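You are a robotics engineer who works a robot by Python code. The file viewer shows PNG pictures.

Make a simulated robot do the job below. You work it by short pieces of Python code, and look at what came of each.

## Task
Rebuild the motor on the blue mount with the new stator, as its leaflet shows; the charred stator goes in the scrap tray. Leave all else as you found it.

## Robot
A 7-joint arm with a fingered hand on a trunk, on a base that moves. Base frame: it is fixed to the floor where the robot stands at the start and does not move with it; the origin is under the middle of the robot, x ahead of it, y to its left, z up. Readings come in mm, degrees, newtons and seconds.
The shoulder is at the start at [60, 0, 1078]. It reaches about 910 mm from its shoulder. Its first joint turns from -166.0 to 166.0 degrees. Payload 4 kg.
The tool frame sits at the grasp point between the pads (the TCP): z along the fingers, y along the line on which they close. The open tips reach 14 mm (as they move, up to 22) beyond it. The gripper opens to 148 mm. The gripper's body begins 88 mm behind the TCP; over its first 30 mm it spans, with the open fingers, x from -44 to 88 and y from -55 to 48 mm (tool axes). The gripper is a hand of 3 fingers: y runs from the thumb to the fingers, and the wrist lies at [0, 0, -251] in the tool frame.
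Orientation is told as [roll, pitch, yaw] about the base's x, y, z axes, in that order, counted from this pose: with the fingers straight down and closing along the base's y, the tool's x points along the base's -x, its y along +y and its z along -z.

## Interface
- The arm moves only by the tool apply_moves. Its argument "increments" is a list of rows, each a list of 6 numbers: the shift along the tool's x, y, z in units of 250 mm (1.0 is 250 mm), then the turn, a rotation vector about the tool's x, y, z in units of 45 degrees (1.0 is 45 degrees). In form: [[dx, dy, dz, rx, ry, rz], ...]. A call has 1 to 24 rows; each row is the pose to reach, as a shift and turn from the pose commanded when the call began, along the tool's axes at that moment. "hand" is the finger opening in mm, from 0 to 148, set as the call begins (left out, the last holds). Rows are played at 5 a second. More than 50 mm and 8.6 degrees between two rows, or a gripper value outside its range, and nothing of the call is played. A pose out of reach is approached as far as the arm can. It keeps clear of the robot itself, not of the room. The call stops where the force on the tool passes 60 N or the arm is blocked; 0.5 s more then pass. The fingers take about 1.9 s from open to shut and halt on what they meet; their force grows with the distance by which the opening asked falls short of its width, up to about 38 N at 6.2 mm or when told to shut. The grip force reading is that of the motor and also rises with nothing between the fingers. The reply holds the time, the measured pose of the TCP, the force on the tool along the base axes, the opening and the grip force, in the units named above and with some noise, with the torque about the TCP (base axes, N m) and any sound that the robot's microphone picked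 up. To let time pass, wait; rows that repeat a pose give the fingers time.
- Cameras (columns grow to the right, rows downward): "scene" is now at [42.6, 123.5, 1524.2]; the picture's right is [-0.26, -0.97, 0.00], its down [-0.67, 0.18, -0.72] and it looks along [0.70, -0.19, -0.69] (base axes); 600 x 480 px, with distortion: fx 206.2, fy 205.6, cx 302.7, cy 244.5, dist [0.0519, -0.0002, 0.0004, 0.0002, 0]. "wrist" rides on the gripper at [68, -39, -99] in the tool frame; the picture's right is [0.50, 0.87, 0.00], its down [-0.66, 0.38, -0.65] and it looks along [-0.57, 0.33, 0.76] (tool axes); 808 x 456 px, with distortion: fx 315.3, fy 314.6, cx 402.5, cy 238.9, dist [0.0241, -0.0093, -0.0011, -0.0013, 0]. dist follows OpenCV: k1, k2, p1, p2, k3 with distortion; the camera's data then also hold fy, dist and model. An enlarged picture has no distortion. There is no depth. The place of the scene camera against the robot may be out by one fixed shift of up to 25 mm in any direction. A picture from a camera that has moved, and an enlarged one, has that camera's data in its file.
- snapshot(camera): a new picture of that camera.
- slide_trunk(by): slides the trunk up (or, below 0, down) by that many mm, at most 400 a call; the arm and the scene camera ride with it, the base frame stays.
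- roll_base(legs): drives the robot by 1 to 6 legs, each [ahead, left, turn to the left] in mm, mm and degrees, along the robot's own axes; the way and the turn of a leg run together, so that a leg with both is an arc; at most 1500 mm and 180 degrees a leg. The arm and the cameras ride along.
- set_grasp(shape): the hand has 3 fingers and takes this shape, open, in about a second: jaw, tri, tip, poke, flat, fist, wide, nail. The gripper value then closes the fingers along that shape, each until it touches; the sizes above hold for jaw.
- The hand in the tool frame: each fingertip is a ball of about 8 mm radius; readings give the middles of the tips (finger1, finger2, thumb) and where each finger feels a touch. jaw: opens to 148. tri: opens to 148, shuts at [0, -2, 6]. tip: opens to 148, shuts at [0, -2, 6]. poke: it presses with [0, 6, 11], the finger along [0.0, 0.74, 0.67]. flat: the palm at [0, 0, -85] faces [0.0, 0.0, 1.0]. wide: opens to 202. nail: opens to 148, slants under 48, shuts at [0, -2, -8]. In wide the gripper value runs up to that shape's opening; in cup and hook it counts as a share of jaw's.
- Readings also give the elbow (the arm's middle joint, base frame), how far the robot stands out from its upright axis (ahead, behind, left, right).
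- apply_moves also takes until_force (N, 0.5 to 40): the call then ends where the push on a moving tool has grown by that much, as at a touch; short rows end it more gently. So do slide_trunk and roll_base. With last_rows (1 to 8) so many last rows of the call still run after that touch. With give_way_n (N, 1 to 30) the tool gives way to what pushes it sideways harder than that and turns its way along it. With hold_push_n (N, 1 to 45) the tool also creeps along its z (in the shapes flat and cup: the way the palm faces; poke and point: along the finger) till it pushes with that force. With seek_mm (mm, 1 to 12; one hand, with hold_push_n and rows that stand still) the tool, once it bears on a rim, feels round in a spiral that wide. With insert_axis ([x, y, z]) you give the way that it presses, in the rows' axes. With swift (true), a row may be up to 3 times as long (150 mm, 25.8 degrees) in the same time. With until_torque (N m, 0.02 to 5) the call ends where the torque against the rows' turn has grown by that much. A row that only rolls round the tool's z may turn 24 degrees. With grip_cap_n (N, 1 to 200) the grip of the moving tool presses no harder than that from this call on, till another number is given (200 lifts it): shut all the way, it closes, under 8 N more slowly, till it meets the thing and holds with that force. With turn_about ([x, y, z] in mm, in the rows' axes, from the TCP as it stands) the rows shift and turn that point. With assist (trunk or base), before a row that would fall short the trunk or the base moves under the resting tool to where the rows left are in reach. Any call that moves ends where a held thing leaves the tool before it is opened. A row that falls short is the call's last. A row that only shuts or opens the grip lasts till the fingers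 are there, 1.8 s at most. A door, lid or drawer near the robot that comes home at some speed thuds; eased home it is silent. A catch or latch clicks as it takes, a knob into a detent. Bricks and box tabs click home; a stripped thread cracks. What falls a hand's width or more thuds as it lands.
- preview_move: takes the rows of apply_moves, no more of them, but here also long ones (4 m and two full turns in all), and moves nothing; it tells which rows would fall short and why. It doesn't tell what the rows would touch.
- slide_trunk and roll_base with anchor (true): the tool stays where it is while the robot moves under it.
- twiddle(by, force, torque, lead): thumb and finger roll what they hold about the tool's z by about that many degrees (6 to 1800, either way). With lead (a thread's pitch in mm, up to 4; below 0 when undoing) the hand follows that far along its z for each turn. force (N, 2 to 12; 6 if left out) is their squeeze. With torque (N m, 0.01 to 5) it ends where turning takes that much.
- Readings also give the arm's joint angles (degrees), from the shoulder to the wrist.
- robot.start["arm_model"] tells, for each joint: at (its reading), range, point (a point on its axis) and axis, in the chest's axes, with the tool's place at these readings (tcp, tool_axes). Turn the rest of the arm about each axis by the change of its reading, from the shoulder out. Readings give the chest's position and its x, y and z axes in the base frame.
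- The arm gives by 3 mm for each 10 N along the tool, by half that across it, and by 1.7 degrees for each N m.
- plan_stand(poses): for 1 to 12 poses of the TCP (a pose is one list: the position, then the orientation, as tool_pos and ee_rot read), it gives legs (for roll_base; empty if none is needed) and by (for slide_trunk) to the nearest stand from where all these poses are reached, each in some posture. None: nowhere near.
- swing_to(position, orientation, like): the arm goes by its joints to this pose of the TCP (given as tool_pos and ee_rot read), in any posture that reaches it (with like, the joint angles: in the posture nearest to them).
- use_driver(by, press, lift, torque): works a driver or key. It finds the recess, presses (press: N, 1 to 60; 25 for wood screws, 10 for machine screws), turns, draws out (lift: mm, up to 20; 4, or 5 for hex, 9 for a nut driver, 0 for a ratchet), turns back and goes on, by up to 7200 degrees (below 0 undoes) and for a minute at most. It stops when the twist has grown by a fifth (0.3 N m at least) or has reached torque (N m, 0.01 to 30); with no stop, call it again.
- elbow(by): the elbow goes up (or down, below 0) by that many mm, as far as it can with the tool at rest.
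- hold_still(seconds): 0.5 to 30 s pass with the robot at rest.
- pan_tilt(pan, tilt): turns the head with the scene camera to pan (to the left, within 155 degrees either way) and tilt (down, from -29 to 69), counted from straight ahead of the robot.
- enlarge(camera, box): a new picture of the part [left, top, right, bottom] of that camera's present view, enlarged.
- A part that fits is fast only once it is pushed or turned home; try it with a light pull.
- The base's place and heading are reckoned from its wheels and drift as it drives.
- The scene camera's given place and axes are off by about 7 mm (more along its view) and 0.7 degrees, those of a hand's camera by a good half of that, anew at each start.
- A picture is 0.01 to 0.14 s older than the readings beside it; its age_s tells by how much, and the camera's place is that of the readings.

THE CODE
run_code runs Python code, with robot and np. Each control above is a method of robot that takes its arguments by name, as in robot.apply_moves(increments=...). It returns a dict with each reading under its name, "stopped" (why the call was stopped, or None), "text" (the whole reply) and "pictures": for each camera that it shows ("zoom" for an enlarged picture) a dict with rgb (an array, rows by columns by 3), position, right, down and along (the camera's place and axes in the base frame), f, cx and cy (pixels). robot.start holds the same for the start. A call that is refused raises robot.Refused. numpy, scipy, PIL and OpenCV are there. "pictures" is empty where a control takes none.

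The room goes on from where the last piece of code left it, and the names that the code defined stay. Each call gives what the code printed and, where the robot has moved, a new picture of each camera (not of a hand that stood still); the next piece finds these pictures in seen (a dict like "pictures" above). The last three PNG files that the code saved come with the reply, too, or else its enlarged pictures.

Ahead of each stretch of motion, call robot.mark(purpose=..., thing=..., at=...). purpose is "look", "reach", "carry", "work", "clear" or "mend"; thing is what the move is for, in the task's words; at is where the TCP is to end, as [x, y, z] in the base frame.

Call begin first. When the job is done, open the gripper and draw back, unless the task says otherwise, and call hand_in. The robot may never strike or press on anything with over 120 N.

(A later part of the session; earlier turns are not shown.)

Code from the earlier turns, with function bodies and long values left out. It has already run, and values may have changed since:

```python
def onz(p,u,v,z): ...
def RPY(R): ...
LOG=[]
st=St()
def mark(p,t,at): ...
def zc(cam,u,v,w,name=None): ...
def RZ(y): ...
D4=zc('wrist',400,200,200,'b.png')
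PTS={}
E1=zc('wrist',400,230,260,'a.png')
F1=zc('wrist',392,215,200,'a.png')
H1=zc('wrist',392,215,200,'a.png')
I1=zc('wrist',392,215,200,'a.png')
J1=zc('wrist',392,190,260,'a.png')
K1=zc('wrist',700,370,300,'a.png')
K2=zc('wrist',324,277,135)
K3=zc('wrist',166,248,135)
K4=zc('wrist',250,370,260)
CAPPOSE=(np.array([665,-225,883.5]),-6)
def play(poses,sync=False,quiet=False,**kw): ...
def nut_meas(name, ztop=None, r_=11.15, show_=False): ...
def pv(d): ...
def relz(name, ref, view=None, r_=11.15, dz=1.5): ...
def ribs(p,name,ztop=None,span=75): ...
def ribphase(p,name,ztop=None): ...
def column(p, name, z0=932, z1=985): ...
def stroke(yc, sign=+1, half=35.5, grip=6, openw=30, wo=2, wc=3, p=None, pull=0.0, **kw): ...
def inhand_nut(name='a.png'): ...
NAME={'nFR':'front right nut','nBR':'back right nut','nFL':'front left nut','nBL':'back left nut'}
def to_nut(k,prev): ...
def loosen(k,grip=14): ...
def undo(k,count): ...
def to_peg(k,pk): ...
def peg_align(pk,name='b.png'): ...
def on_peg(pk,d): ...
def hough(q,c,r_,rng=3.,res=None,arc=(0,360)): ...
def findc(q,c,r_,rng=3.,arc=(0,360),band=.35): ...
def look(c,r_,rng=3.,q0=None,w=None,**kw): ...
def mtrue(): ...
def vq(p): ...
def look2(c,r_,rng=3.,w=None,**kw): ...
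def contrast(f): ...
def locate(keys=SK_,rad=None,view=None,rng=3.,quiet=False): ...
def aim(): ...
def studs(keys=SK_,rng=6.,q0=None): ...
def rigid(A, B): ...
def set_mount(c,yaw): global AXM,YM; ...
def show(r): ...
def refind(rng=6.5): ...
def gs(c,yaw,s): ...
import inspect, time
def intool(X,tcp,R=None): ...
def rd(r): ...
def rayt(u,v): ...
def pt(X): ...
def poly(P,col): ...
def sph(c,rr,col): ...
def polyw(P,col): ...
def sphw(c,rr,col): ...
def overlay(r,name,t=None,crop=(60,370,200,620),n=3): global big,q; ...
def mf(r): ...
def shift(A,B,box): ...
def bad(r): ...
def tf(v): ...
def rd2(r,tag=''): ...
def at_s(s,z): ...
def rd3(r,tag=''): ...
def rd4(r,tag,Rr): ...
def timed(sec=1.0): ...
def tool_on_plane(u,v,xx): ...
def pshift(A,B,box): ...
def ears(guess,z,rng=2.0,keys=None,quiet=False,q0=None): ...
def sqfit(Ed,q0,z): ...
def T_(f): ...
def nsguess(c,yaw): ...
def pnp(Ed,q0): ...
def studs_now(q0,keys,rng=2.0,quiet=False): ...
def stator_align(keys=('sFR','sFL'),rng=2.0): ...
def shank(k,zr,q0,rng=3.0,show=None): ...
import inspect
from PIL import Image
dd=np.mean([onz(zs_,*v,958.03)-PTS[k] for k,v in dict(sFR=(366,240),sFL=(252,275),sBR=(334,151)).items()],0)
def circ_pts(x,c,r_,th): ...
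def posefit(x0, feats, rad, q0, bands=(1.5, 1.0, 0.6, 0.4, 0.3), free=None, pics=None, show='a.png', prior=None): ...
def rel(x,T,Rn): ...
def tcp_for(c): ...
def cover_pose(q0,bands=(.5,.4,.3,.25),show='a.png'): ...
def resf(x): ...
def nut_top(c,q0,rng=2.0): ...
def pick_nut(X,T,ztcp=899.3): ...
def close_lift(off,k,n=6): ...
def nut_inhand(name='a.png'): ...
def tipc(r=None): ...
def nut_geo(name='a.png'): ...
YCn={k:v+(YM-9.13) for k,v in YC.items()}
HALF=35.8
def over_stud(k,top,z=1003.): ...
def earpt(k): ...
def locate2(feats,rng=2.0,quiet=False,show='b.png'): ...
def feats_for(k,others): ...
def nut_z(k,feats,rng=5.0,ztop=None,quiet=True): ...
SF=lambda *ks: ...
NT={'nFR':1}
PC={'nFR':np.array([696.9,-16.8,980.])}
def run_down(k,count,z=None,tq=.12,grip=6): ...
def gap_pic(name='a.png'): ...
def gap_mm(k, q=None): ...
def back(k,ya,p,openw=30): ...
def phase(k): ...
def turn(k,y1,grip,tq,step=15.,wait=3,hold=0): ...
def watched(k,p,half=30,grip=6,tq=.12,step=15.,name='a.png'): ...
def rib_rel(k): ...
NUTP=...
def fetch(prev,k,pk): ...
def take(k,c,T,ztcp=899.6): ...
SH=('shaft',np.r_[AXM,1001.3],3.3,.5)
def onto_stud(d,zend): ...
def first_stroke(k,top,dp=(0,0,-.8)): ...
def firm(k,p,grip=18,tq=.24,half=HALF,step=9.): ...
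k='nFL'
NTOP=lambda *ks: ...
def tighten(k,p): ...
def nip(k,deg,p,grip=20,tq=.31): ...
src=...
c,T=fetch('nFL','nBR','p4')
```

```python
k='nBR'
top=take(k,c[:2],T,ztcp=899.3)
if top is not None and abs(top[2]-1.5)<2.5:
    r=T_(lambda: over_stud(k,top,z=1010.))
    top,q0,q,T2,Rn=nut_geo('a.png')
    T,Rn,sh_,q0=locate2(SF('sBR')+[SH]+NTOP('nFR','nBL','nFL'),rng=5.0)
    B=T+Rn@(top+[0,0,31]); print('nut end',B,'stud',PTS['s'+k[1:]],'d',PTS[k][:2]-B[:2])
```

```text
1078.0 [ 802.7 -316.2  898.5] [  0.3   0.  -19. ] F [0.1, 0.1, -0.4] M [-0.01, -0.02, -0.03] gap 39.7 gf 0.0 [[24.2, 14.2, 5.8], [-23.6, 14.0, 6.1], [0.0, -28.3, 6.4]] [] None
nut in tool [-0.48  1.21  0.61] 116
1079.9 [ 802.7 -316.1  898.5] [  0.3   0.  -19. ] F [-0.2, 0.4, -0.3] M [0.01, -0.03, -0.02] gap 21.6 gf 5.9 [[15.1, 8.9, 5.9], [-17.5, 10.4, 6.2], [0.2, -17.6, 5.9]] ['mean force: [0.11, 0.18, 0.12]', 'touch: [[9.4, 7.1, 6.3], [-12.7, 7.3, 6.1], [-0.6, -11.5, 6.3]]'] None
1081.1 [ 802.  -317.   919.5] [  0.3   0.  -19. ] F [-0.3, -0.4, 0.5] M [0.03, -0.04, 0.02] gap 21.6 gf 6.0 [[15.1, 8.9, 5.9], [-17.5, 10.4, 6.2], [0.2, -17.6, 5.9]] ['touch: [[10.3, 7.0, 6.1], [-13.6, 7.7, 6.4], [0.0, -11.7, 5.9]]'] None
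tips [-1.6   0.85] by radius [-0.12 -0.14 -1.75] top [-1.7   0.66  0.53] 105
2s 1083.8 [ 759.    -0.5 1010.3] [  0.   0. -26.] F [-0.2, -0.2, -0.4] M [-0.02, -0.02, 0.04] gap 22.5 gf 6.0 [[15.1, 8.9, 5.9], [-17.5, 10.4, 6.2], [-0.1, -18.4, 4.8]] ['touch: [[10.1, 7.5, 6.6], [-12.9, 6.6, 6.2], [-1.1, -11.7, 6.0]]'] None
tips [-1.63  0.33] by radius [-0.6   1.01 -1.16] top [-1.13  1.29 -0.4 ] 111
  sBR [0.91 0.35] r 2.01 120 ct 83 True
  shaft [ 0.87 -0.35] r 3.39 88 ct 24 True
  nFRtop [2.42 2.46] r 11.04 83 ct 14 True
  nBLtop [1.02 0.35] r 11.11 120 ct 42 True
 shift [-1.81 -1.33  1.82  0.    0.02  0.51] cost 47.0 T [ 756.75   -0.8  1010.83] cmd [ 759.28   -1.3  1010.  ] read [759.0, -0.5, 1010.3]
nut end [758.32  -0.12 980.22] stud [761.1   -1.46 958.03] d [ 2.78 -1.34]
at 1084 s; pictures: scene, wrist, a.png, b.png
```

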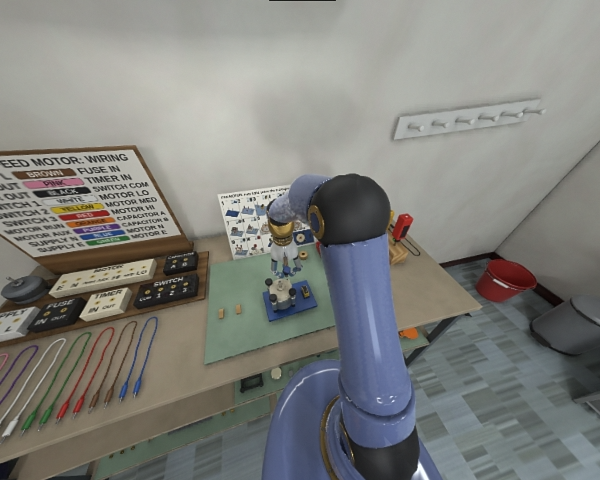

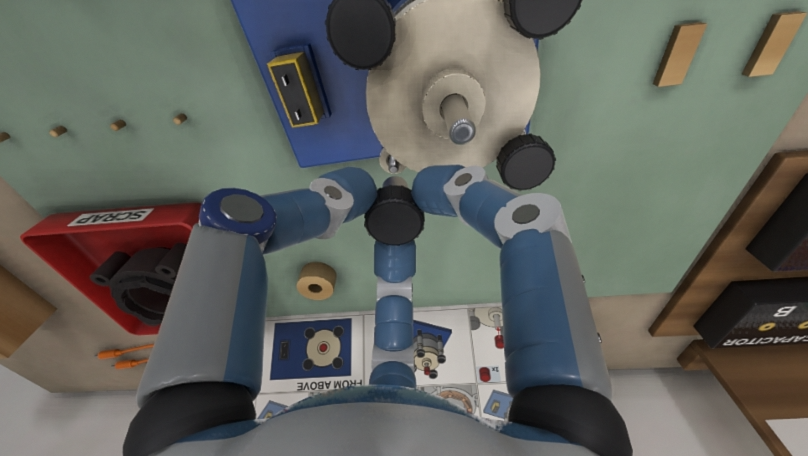

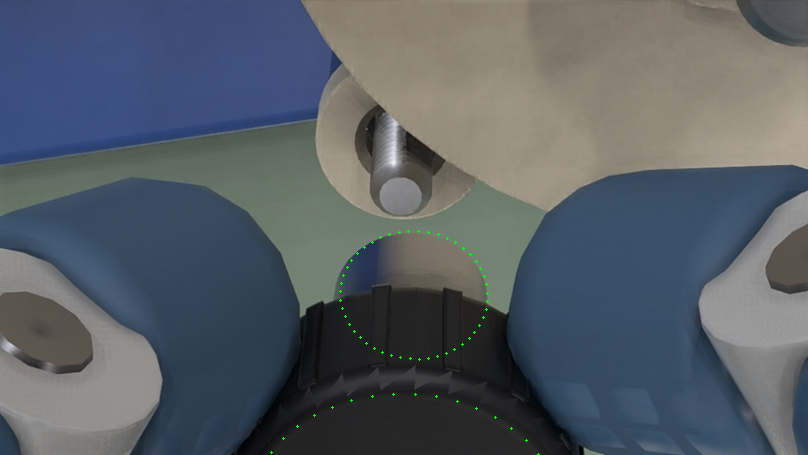

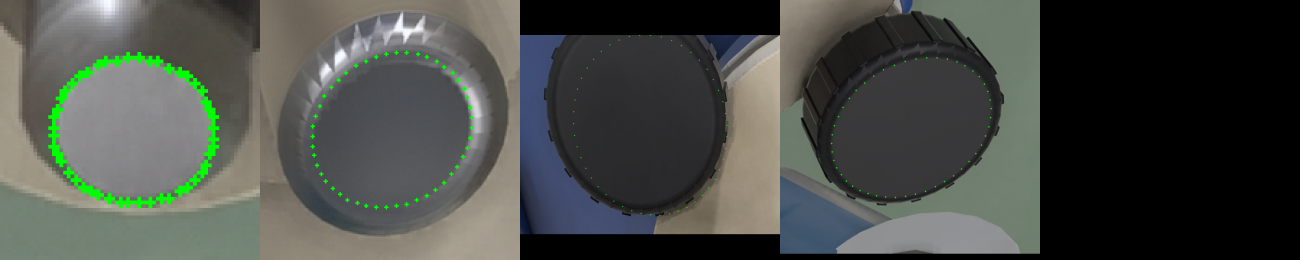

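```python
T,Rn,sh_,q0=locate2(SF('sBR')+[SH]+NTOP('nBL'),rng=4.0)
for tp_ in (top,np.array([-1.6,.9,.3])):
    B=T+Rn@(tp_+[0,0,31]); print('nut end',B,'d',PTS[k][:2]-B[:2])
```

```text
sBR [0.91 0.35] r 2.01 120 ct 85 True
  shaft [ 0.86 -0.35] r 3.39 91 ct 26 True
  nBLtop [1.03 0.35] r 11.12 120 ct 49 True
 shift [-0.86 -0.2  -0.02 -0.02  0.01 -0.04] cost 2.8 T [ 757.73   -0.49 1009.  ] cmd [ 759.28   -1.3  1010.  ] read [759.0, -0.5, 1010.3]
nut end [759.31   0.15 978.4 ] d [ 1.79 -1.61]
nut end [759.56  -0.4  977.7 ] d [ 1.54 -1.06]
at 1084 s; pictures: b.png
```

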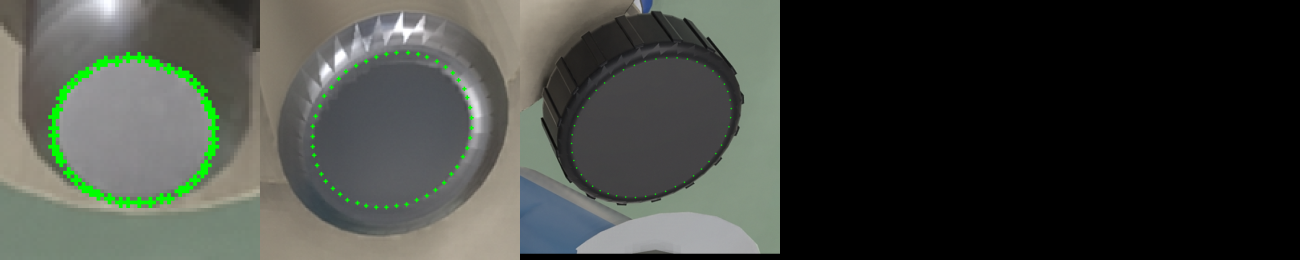

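```python
r=onto_stud([1.7,-1.4],980.0)
top,q0,q,T2,Rn=nut_geo('a.png')
zt,T=nut_z(k,[SH]+NTOP('nBL'),quiet=False,ztop=980)
if zt<981.8:
    mark('work',NAME[k],np.r_[PTS[k][:2],980])
    r=T_(lambda: first_stroke(k,top,(0,0,-.5))); NT[k]=1
    zt,T=nut_z(k,[SH]+NTOP('nBL','nFR'),quiet=False,ztop=980); gap_pic('b.png');
```

```text
8s 1086.9 [759.6  -2.8 979.6] [  0.1   0.  -26. ] F [1.7, 0.6, -0.5] M [-0.01, -0.03, -0.03] gap 23.0 gf 6.4 [[14.1, 7.8, 5.7], [-16.2, 9.9, 4.6], [-0.3, -16.4, 5.2]] ['touch: [[9.9, 6.4, 4.6], [-13.4, 8.2, 5.0], [-1.0, -12.1, 4.4]]'] stopped in row 11: the force on the tool changed by as much as was asked; the commanded pose now lies on the row's line, as far along as the tool got
tips [-1.61  0.76] by radius [ 2.03  0.06 -3.64] top [-1.11  1.72  0.96] 50
  shaft [1.74 1.06] r 3.43 78 ct 16 True
  nBLtop [1.03 0.59] r 11.10 85 ct 34 True
 shift [-1.08 -0.5  -0.22  0.01  0.   -0.06] cost 3.9 T [759.61  -1.93 978.38] cmd [760.98  -2.7  980.  ] read [759.6, -2.8, 979.6]
 nut top z 979.78 miss [-0.01  0.38] by radius [760.85  -1.   980.09] 109
9s 1089.1 [762.   -1.5 978. ] [  0.2   0.2 -97.7] F [3.8, 1.4, 1.1] M [-0.01, -0.01, 0.02] gap 22.2 gf 6.7 [[14.0, 9.1, 5.2], [-16.2, 9.9, 4.6], [-0.3, -16.4, 5.2]] ['touch: [[9.7, 7.0, 5.0], [-12.3, 8.0, 5.2], [-1.3, -11.2, 4.9]]'] None
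  shaft [ 2.08 -0.45] r 3.41 104 ct 14 True
  nBLtop [ 2.48 -0.28] r 11.07 101 ct 38 True
  nFRtop [0.61 0.6 ] r 11.08 71 ct 50 True
 shift [-2.35 -0.01 -0.28 -0.01  0.03  0.92] cost 11.9 T [759.1   -0.42 978.56] cmd [761.18  -0.32 979.5 ] read [762.0, -1.5, 978.0]
 nut top z 979.91 miss [-0.32 -0.13] by radius [759.34  -1.43 980.76] 117
at 1089 s; pictures: scene, wrist, a.png, b.png
```

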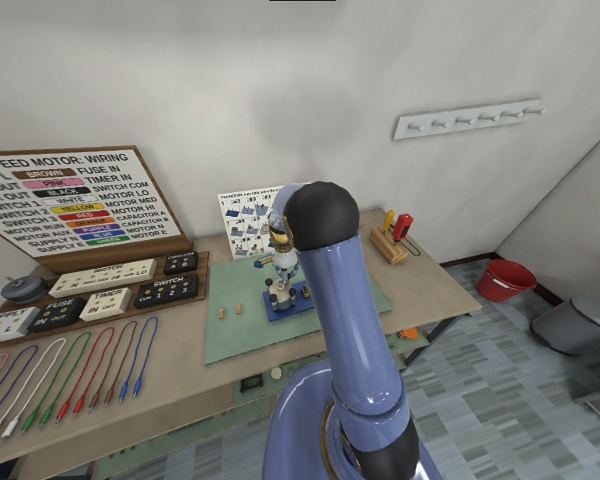

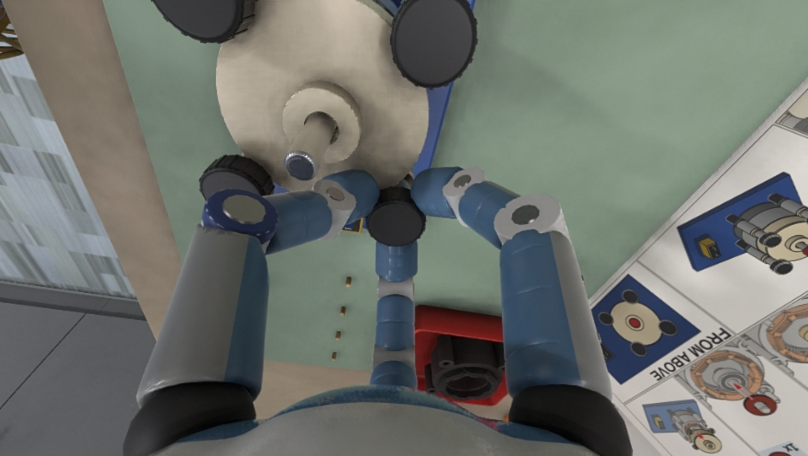

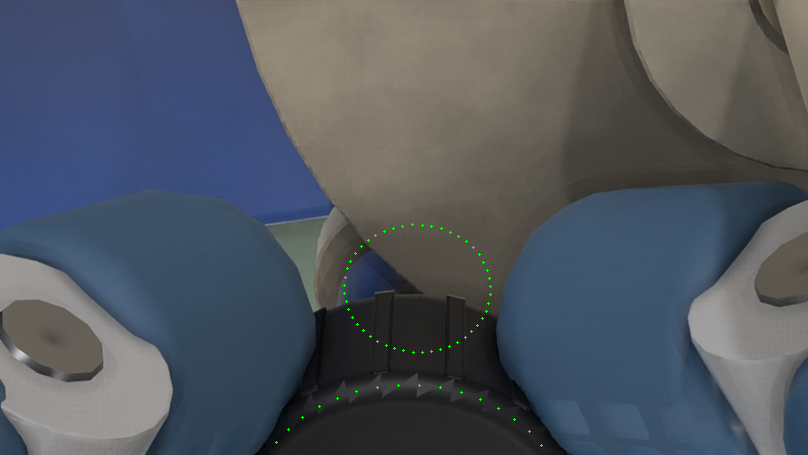

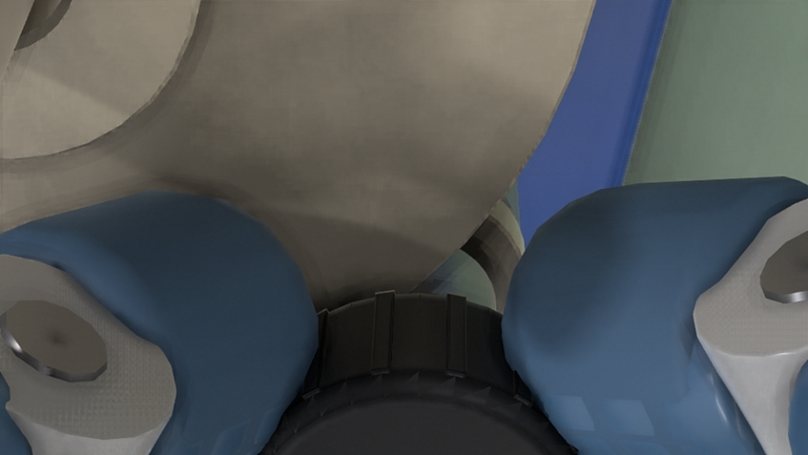

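```python
PC[k]=np.array([762.8,-1.5,981.2])
t0=time.time(); r,tight=run_down(k,7); print(time.time()-t0,tight)
zt,T=nut_z(k,[SH]+NTOP('nBL'),quiet=False,ztop=978.6); gap_pic();
```

```text
2 t=1093.4 z 981.2 [762.2, -1.5, 980.4] yaw -97.7 F0 [ 0.1 -0.7 -0.2] F [1.4, -1.1, 0.1]  Mz 0.02 gap 23.3  
3 t=1097.4 z 981.2 [761.8, -0.8, 980.6] yaw -97.8 F0 [-0.1  0.5  0.3] F [0.7, 1.8, -0.7]  Mz 0.01 gap 22.1  
4 t=1101.8 z 981.2 [761.9, -1.2, 980.8] yaw -97.8 F0 [0.6 0.8 0.2] F [-0.2, -0.6, 0.4]  Mz 0.01 gap 20.9  
5 t=1106.4 z 981.2 [763.0, -2.5, 980.0] yaw -97.5 F0 [ 0.1  0.2 -0.6] F [0.3, -0.1, 0.9]  Mz 0.01 gap 21.4  
6 t=1111.2 z 981.2 [763.3, -2.8, 979.5] yaw -97.7 F0 [-0.2  0.9  1. ] F [-0.3, -0.8, 0.7]  Mz 0.0 gap 22.0  
7 t=1115.6 z 981.2 [762.2, -2.4, 980.3] yaw -97.4 F0 [-0.1 -0.3 -0.4] F [-0.4, -0.5, 0.8]  Mz 0.03 gap 20.8  
8 t=1120.0 z 981.2 [762.5, -1.7, 981.2] yaw -97.9 F0 [ 0.2 -0.4  0.1] F [-0.7, -0.2, 0.1]  Mz 0.04 gap 19.2  
97.61800742149353 False
  shaft [ 1.88 -0.72] r 3.41 92 ct 23 True
  nBLtop [ 3.19 -0.41] r 11.15 92 ct 42 True
 shift [-2.66  0.23 -0.87  0.01  0.04  0.29] cost 11.0 T [759.64  -1.78 979.75] cmd [762.8  -1.5 981.2] read [762.5, -1.7, 981.2]
 nut top z 978.63 miss [-0.72 -0.26] by radius [759.81  -1.17 979.64] 115
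at 1120 s; pictures: scene, wrist, a.png
```

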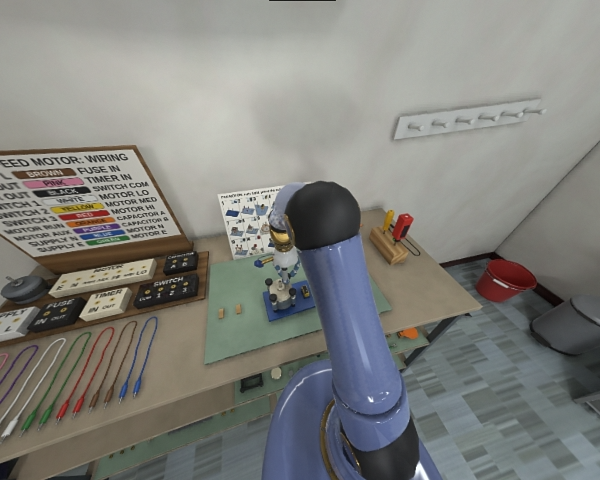

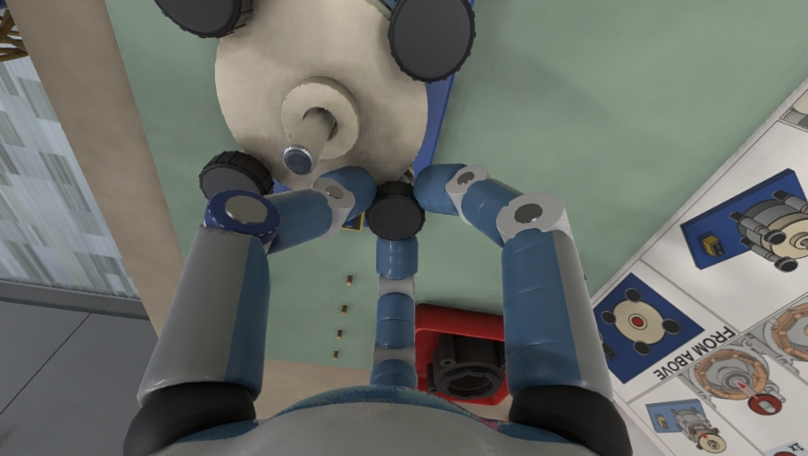

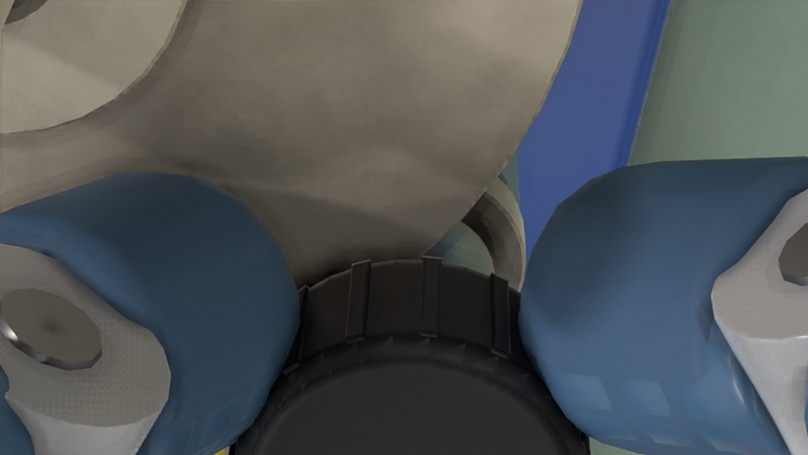

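```python
PC[k]=np.array([762.8,-1.5,981.4])
t0=time.time(); r,tight=run_down(k,7); print(time.time()-t0,tight)
```

```text
9 t=1124.5 z 981.4 [763.5, -1.5, 980.8] yaw -97.8 F0 [-0.3 -0.2  0.1] F [0.7, -0.7, -0.5]  Mz 0.01 gap 23.2  
10 t=1128.7 z 981.4 [763.0, -3.1, 980.0] yaw -97.7 F0 [ 0.1 -0.5 -0.7] F [0.7, -0.1, -0.1]  Mz 0.04 gap 23.4  
11 t=1133.0 z 981.4 [762.6, -1.0, 980.7] yaw -97.9 F0 [-0.5  0.1  0. ] F [0.8, -0.3, 0.4]  Mz 0.02 gap 22.8  
12 t=1137.2 z 981.4 [763.3, -2.4, 980.9] yaw -97.8 F0 [ 0.5 -0.2  0.4] F [-0.9, -0.7, -0.2]  Mz 0.02 gap 23.3  
13 t=1141.3 z 981.4 [764.3, -1.3, 980.6] yaw -97.8 F0 [-0.2  0.3  0.5] F [1.9, -1.0, -0.4]  Mz 0.04 gap 22.0  
14 t=1145.7 z 981.4 [762.8, -1.9, 981.0] yaw -97.8 F0 [ 0.1 -0.3  0. ] F [-1.3, -0.1, 0.8]  Mz 0.07 gap 23.2  
15 t=1150.0 z 981.4 [762.6, -0.9, 980.7] yaw -97.4 F0 [ 0.6 -0.1  0.4] F [0.9, -0.8, 0.4]  Mz 0.04 gap 22.4  
122.48593091964722 False
at 1150 s; pictures: scene, wrist
```

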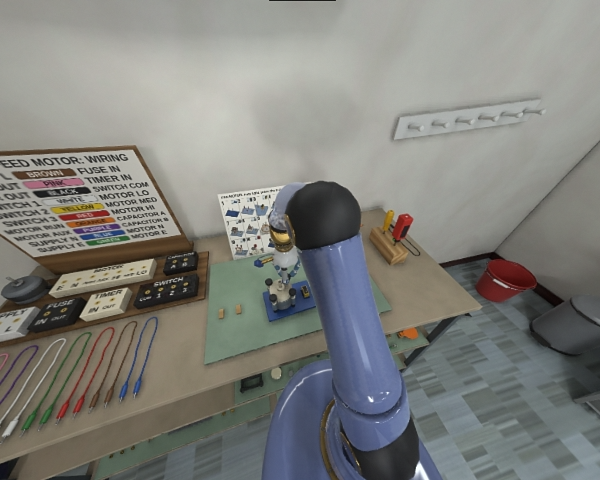

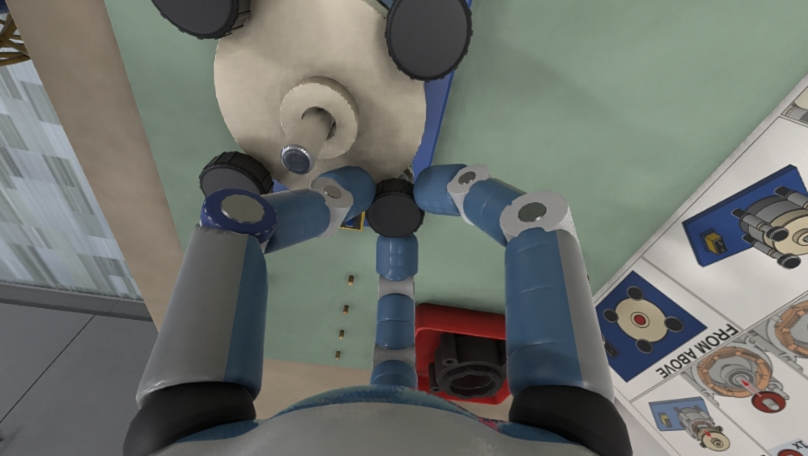

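```python
if not tight:
    t0=time.time(); r,tight=run_down(k,6); print(time.time()-t0,tight)
zt,T=nut_z(k,[SH]+NTOP('nBL'),quiet=False,ztop=976.5); gap_pic();
```

```text
16 t=1154.2 z 981.4 [763.0, -1.9, 981.4] yaw -97.9 F0 [-0.4 -0.4  0.2] F [0.5, -0.2, 0.1]  Mz 0.01 gap 19.1  
17 t=1159.1 z 981.4 [763.0, -2.1, 980.7] yaw -97.8 F0 [ 0.7 -0.4 -0.1] F [-0.5, -0.4, 0.6]  Mz 0.01 gap 22.3  
18 t=1163.5 z 981.4 [763.0, -2.2, 980.9] yaw -97.9 F0 [ 0.3  0.4 -0.6] F [0.5, 0.1, -0.4]  Mz 0.03 gap 21.9  
19 t=1167.7 z 981.4 [762.2, -2.3, 980.9] yaw -97.7 F0 [-0.3  0.  -0.1] F [-0.4, -0.2, -0.1]  Mz 0.01 gap 21.6  
20 t=1172.2 z 981.4 [761.8, -2.3, 979.9] yaw -97.7 F0 [-0.4  0.5  0. ] F [-0.4, 0.3, -0.2]  Mz 0.0 gap 22.0  
21 t=1176.2 z 981.4 [763.0, -1.9, 981.3] yaw -97.8 F0 [ 0.7 -0.1  0.4] F [1.9, 3.1, 0.0]  Mz 0.03 gap 19.5  
115.62025237083435 False
  shaft [ 0.81 -1.28] r 3.41 70 ct 37 False
  nBLtop [ 1.44 -0.06] r 11.12 90 ct 41 True
 shift [-1.26  0.06 -0.15  0.    0.02 -0.08] cost 1.8 T [760.37  -2.18 981.57] cmd [762.8  -1.5 981.4] read [763.0, -1.9, 981.3]
 nut top z 977.91 miss [-0.18 -0.06] by radius [761.13  -1.69 977.63] 107
at 1177 s; pictures: scene, wrist, a.png
```

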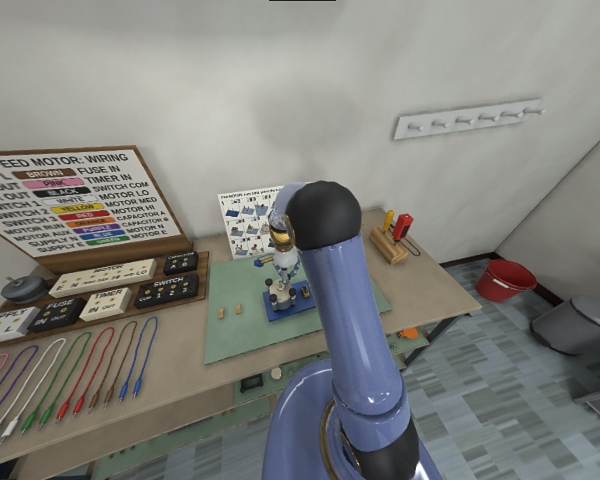

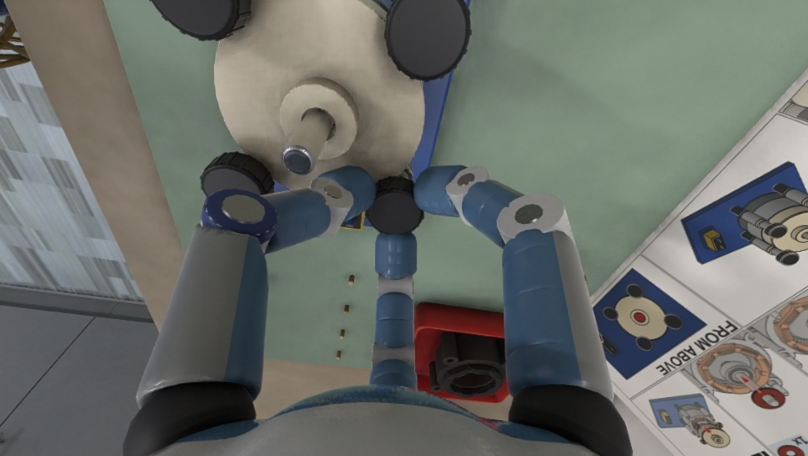

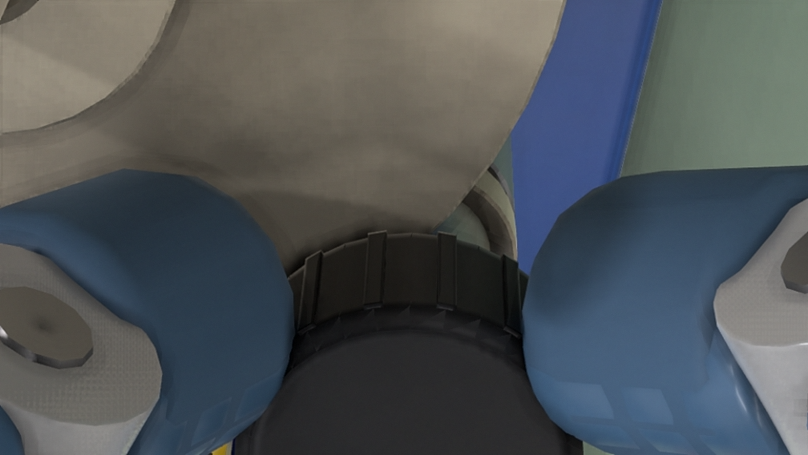

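```python
def back(k,ya,p,openw=30):
    y0=RPY(st.R)[2]; d=(ya-y0+180)%360-180; n=int(np.ceil(abs(d)/23.9)); w=2 if st.last['gripper_force']>10 else 1
    return play([(st.p,st.R)]*w+[(p,st.R)]+[(p,RZ(y0+d*i/n)) for i in range(1,n+1)],hand=openw,quiet=True)
PC[k]=np.array([762.9,-1.4,981.1])
r=firm(k,PC[k],grip=14,tq=.24)
m=r['moment'][2]
if m<.235:
    need=np.clip((.29-max(m,.03))/.0029+10,24,2*HALF) if m>.07 else 2*HALF
    y1=YCn[k]+HALF-need
    r=back(k,YCn[k]+HALF,PC[k]); pa=zc('wrist',394,200,135)
    r=T_(lambda: turn(k,y1,20,.30,7.)); pb=zc('wrist',394,200,135); print(need,r.get('heard'))
    Image.fromarray(np.vstack([pa['rgb'],pb['rgb']])).save('a.png')
```

```text
40s 1185.2 [763.1  -1.4 980.6] [ -0.1   0.3 -97.4] F [-0.3, -2.9, -0.6] M [0.01, 0.0, 0.21] gap 20.9 gf 14.5 [[16.4, 6.3, 6.4], [-13.2, 11.6, 5.0], [-0.6, -17.9, 5.6]] ['touch: [[12.8, 4.6, 6.4], [-9.9, 8.1, 4.9], [-0.9, -12.9, 5.8]]'] None
22 None
25s 1191.2 [762.9  -0.7 981.1] [  0.3   0.  -63.4] F [-0.7, -0.7, -0.4] M [-0.02, 0.02, 0.09] gap 23.4 gf 20.0 [[14.8, 8.4, 5.1], [-15.7, 9.1, 4.8], [-0.4, -18.4, 4.6]] ['touch: [[9.9, 5.6, 4.9], [-11.6, 6.7, 4.3], [-1.6, -12.6, 5.0]]'] None
37.58620689655172 None
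at 1191 s; pictures: scene, wrist, a.png
```

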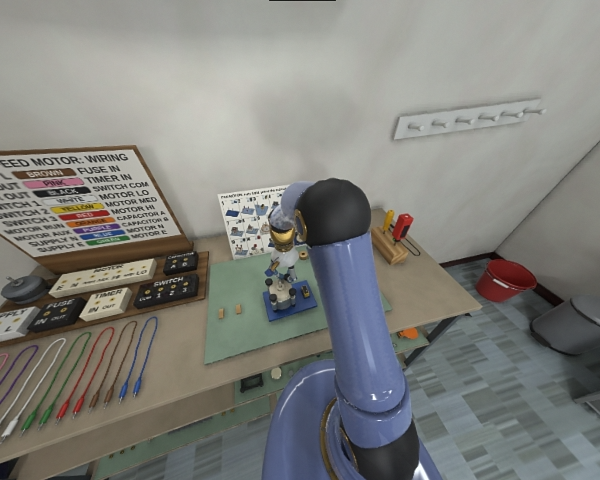

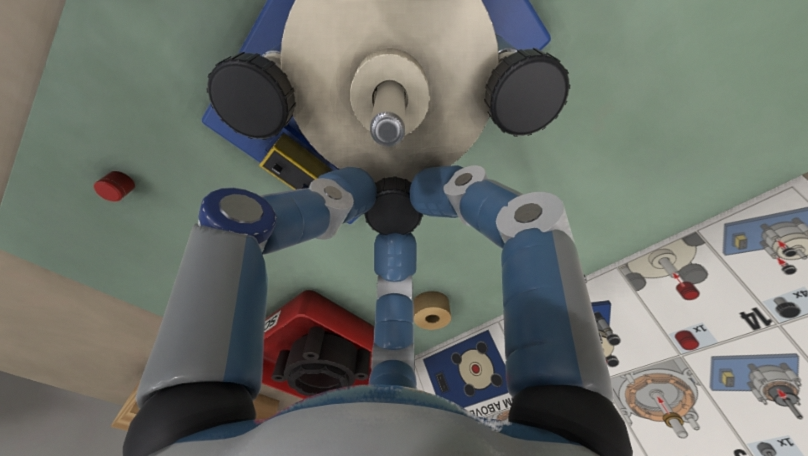

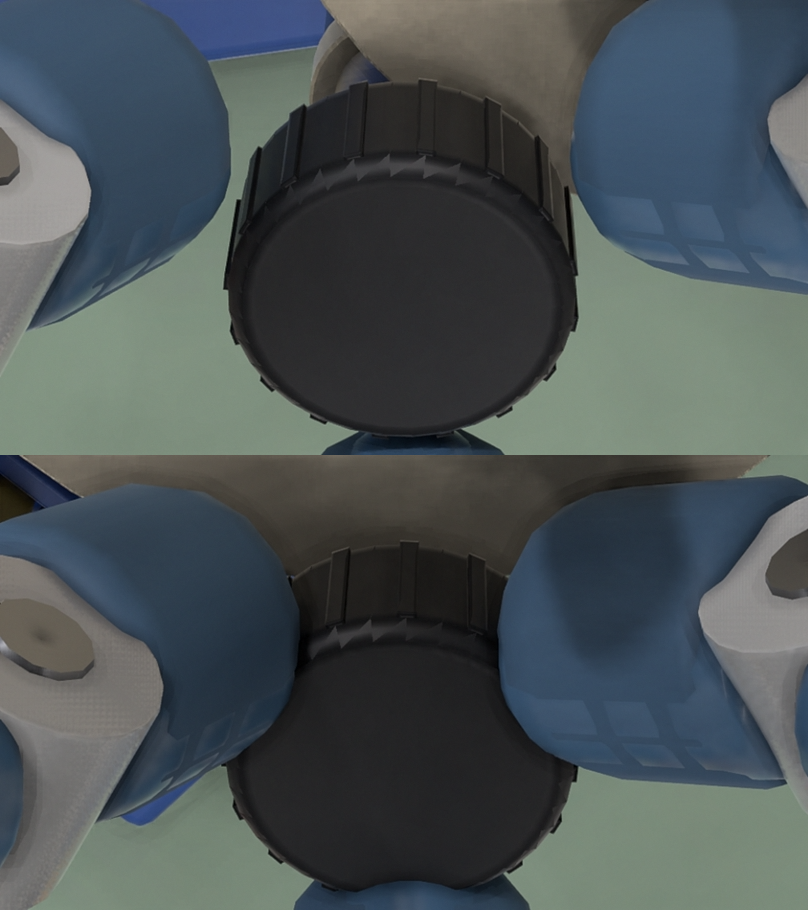

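```python
for L_ in LOG[-4:]: print([l for l in L_['text'].split('\n') if not l.startswith(('shape','joint','elbow','trunk','robot','stands','chest','head p'))]); print()
keys=set(); [keys.update(L_.keys()) for L_ in LOG]; print(keys)
for i,L_ in enumerate(LOG):
    for kk in L_:
        if any(w in kk for w in ('sound','heard','micro')): print(i,L_['clock'],kk,L_[kk])
    t_=L_.get('text','')
    if any(w in t_ for w in ('crack','click','thud')): print(i,L_['clock'],[l for l in t_.split('\n') if any(w in l for w in ('crack','click','thud'))])
```

```text
['clock: 1181.9', 'tool_pos: [761.9, -1.6, 979.5]', 'ee_rot: [0.2, 0.0, -25.8]', 'contact_force: [0.6, 0.3, -1.2]', 'moment: [0.01, 0.03, -0.02]', 'finger_gap: 28.2', 'gripper_force: 0.1', 'fingertips: [[19.0, 11.8, 6.4], [-19.6, 11.4, 5.5], [-0.1, -22.6, 6.0]]', 'stops so far: 2, the hardest at 76 N']

['clock: 1185.2', 'tool_pos: [763.1, -1.4, 980.6]', 'ee_rot: [-0.1, 0.3, -97.4]', 'contact_force: [-0.3, -2.9, -0.6]', 'moment: [0.01, 0.0, 0.21]', 'finger_gap: 20.9', 'gripper_force: 14.5', 'fingertips: [[16.4, 6.3, 6.4], [-13.2, 11.6, 5.0], [-0.6, -17.9, 5.6]]', 'touch: [[12.8, 4.6, 6.4], [-9.9, 8.1, 4.9], [-0.9, -12.9, 5.8]]', 'stops so far: 2, the hardest at 76 N']

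['clock: 1188.0', 'tool_pos: [762.6, -2.0, 981.6]', 'ee_rot: [0.1, 0.0, -25.9]', 'contact_force: [-0.3, -0.4, -0.1]', 'moment: [0.01, 0.02, -0.02]', 'finger_gap: 29.9', 'gripper_force: 0.1', 'fingertips: [[19.7, 11.0, 5.5], [-19.1, 10.3, 6.4], [-0.2, -22.6, 6.7]]', 'stops so far: 2, the hardest at 76 N']

['clock: 1191.2', 'tool_pos: [762.9, -0.7, 981.1]', 'ee_rot: [0.3, 0.0, -63.4]', 'contact_force: [-0.7, -0.7, -0.4]', 'moment: [-0.02, 0.02, 0.09]', 'finger_gap: 23.4', 'gripper_force: 20.0', 'fingertips: [[14.8, 8.4, 5.1], [-15.7, 9.1, 4.8], [-0.4, -18.4, 4.6]]', 'touch: [[9.9, 5.6, 4.9], [-11.6, 6.7, 4.3], [-1.6, -12.6, 5.0]]', 'stops so far: 2, the hardest at 76 N']

{'robot x, y, heading', 'text', 'shape', 'chest axes', 'mean force', 'stands out', 'stopped', 'ee_rot', 'clock', 'fingertips', 'stopped in row 7', 'contact_force', 'head pan, tilt', 'stopped in row 5', 'strokes', 'finger_gap', 'heard', 'chest position', 'fingers rolled', 'elbow', 'stops so far', 'tool_pos', 'stopped in row 4', 'touch', "joints allow a turn about the tool's z of", 'stopped in row 9', 'stopped in row 11', 'stopped in row 8', 'moment', 'stopped in row 2', 'joint angles', 'cmd', 'pictures', 'gripper_force', 'trunk travel left (down, up)'}
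6 13.1 heard pop
at 1191 s; pictures: none, as the robot has not moved
```

```python
y0=RPY(st.R)[2]
r=T_(lambda: turn(k,y0-10,20,.24,step=3.4,wait=0)); pc=zc('wrist',394,200,135); print(r.get('heard'))
Image.fromarray(np.vstack([pb['rgb'],pc['rgb']])).save('a.png')
```

```text
9s 1192.4 [763.1  -0.9 981. ] [  0.2  -0.2 -73. ] F [-0.3, 0.2, 0.0] M [0.01, 0.0, 0.21] gap 23.3 gf 20.2 [[14.4, 6.7, 5.4], [-15.2, 10.6, 5.0], [-0.4, -18.4, 4.6]] ['touch: [[10.4, 6.0, 5.1], [-10.9, 7.7, 4.7], [0.3, -13.0, 5.4]]'] None
None
at 1192 s; pictures: scene, wrist, a.png
```

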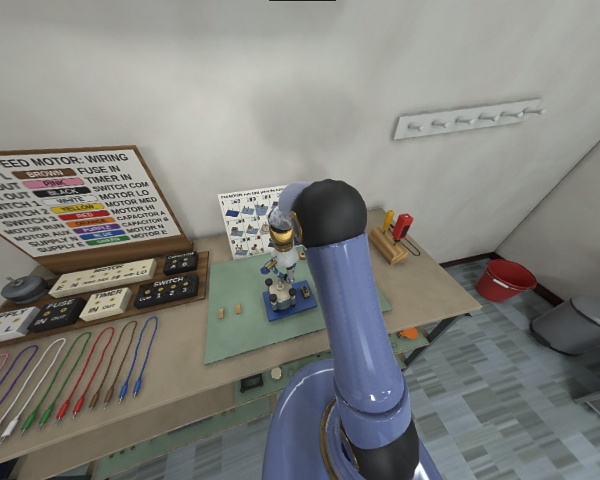

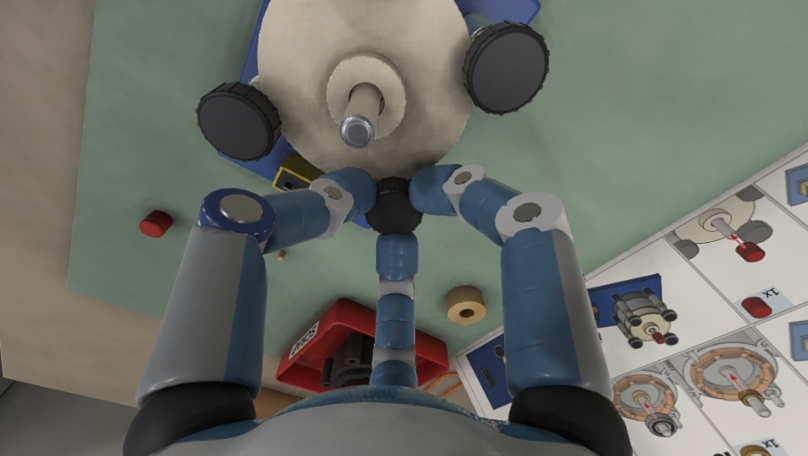

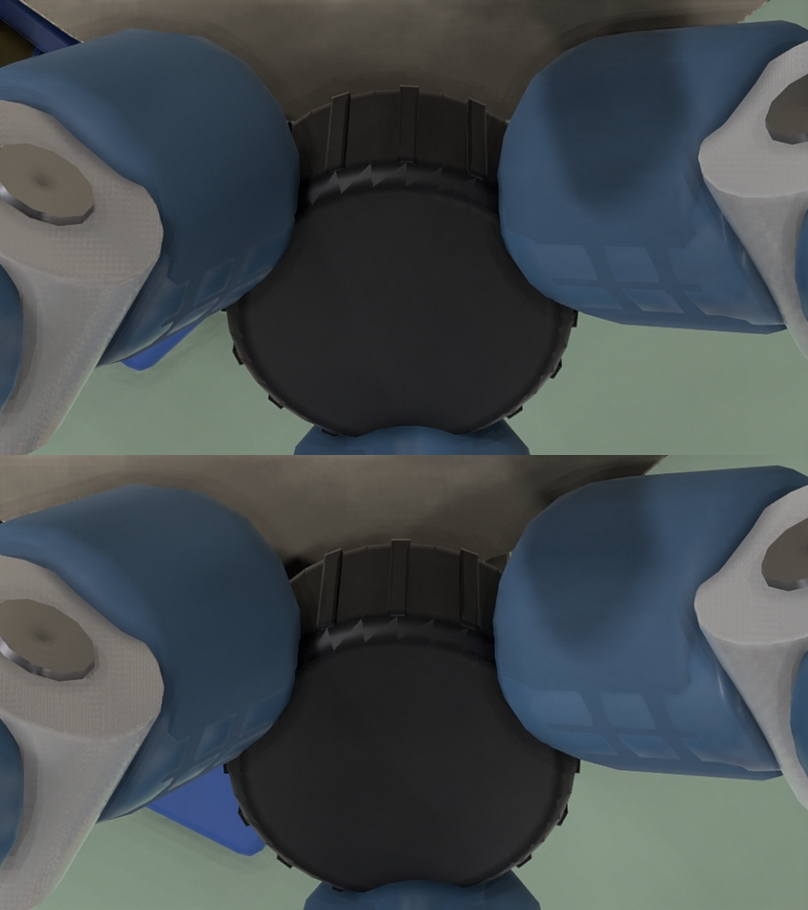

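```python
y0=RPY(st.R)[2]
r=T_(lambda: turn(k,y0-13,20,.14,step=3.3,wait=0)); pd_=zc('wrist',394,200,135); print(r.get('heard'))
Image.fromarray(np.vstack([pc['rgb'],pd_['rgb']])).save('a.png')
```

```text
7s 1193.5 [763.3  -0.9 980.9] [  0.1  -0.1 -86.1] F [-0.6, 0.0, 1.4] M [0.0, -0.01, 0.22] gap 23.3 gf 19.8 [[14.4, 6.7, 5.4], [-15.2, 10.6, 5.0], [-0.4, -18.4, 4.6]] ['touch: [[11.0, 5.5, 4.6], [-10.7, 6.5, 5.1], [-0.1, -12.8, 5.3]]'] None
None
at 1194 s; pictures: scene, wrist, a.png
```

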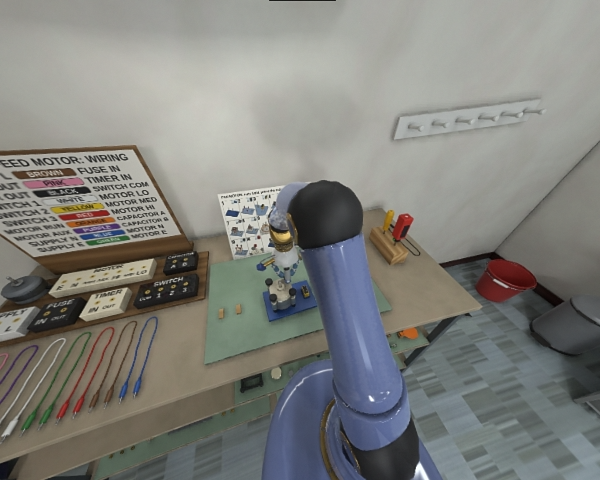

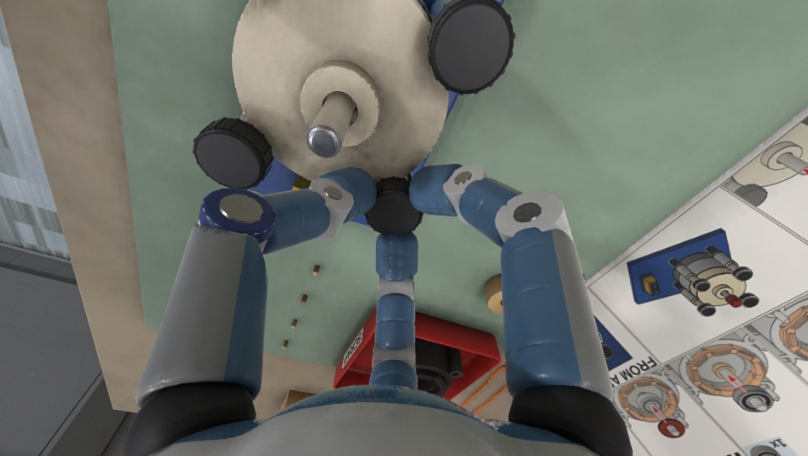

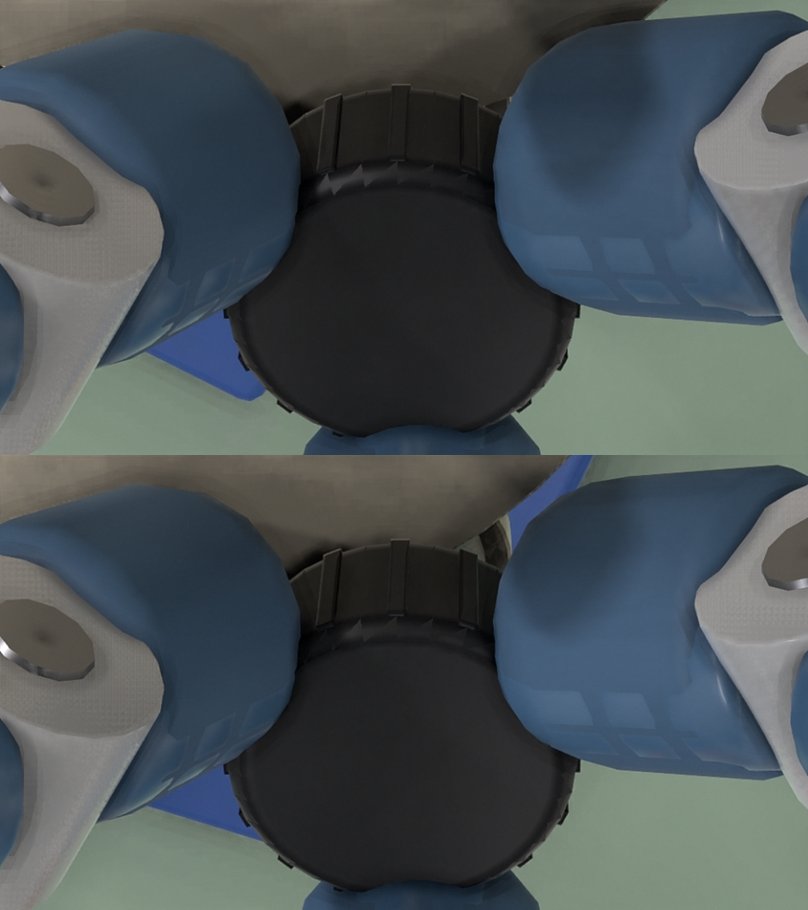

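```python
ps_=dict(robot.snapshot(camera='scene')['pictures']['scene']); ps_['position']=np.array(ps_['position'])-dd
print(onz(ps_,344.5,303.0,882.), CAPPOSE)
for i in range(3,14):
    L_=LOG[i]; print(i,L_['clock'],L_['tool_pos'],L_['ee_rot'],L_['contact_force'],L_['gripper_force'],L_['finger_gap'],L_['fingertips'],L_.get('heard',''),(L_['stopped'] or '')[:70])
Image.fromarray(np.vstack([np.hstack([D4['rgb'],E1['rgb']]),np.hstack([F1['rgb'],H1['rgb']]),np.hstack([I1['rgb'],J1['rgb']])])).save('a.png')
Image.fromarray(np.vstack([np.hstack([K1['rgb'][:455,:600],K2['rgb'][:455,:600]]),np.hstack([K3['rgb'][:455,:600],K4['rgb'][:455,:600]])])).save('b.png')
```

```text
[ 688.59 -210.67  882.  ] (array([ 665. , -225. ,  883.5]), -6)
3 7.5 [715.4, -16.0, 1119.6] [0.0, 0.1, 9.4] [-0.9, -1.4, 0.0] 0.1 147.9 [[70.2, 41.0, 5.2], [-70.8, 41.2, 6.6], [-0.1, -82.5, 6.2]]  
4 9.3 [703.7, 1.5, 1029.8] [-0.1, 0.1, 39.0] [0.3, 0.0, -0.5] 4.4 55.0 [[28.3, 16.3, 6.2], [-28.0, 16.1, 6.3], [0.0, -39.1, 5.6]]  
5 10.8 [695.7, 0.3, 996.0] [0.1, 0.0, 39.0] [-0.6, 0.7, -0.8] 0.1 35.6 [[21.8, 13.1, 5.8], [-22.4, 12.1, 5.9], [0.0, -26.6, 6.1]]  
6 13.1 [696.0, 0.3, 995.5] [0.1, 0.0, 39.0] [-0.2, -0.3, -2.5] 16.9 10.9 [[5.8, 3.1, 3.2], [-8.8, 5.1, 3.5], [-0.3, -8.2, 3.2]] pop 
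7 14.9 [696.0, 0.4, 996.3] [0.0, 0.0, 39.0] [-0.7, -0.1, 0.7] 0.2 15.9 [[9.2, 4.0, 3.3], [-9.9, 6.8, 3.1], [-0.2, -11.3, 4.2]]  
8 16.8 [696.3, 0.4, 1006.1] [0.0, -0.1, 39.0] [0.1, 0.6, 0.5] 0.1 31.6 [[21.2, 12.2, 6.2], [-19.9, 11.8, 5.7], [0.4, -23.3, 6.5]]  
9 18.3 [696.1, 0.3, 1005.8] [0.0, 0.0, 39.0] [-0.5, -0.5, -0.1] 5.8 14.6 [[12.5, 7.4, 6.7], [-11.6, 6.1, 5.7], [-0.1, -15.1, 5.1]]  
10 20.0 [697.2, 1.4, 1028.1] [0.0, -0.1, 39.0] [-0.3, -1.0, 0.4] 5.5 14.6 [[12.5, 7.4, 6.7], [-11.6, 6.1, 5.7], [-0.1, -15.1, 5.1]]  
11 22.6 [666.5, -224.8, 915.1] [0.0, -0.1, -5.9] [-0.8, 0.0, -0.3] 5.5 15.1 [[12.9, 8.3, 6.0], [-10.8, 7.2, 5.8], [-0.1, -15.1, 5.1]]  
12 24.8 [664.8, -225.1, 883.0] [0.1, -0.1, -5.9] [-0.6, 0.7, 2.9] 6.3 15.5 [[11.8, 7.2, 5.3], [-10.8, 7.2, 5.8], [-0.1, -15.1, 5.1]]  stopped in row 9: the force on the tool changed by as much as was aske
13 26.5 [665.8, -225.0, 883.8] [0.0, -0.1, -5.9] [-0.3, 0.5, -0.4] 0.0 35.9 [[18.5, 10.1, 3.8], [-18.4, 9.8, 3.6], [-0.4, -20.9, 3.9]]
at 1194 s; pictures: a.png, b.png
```

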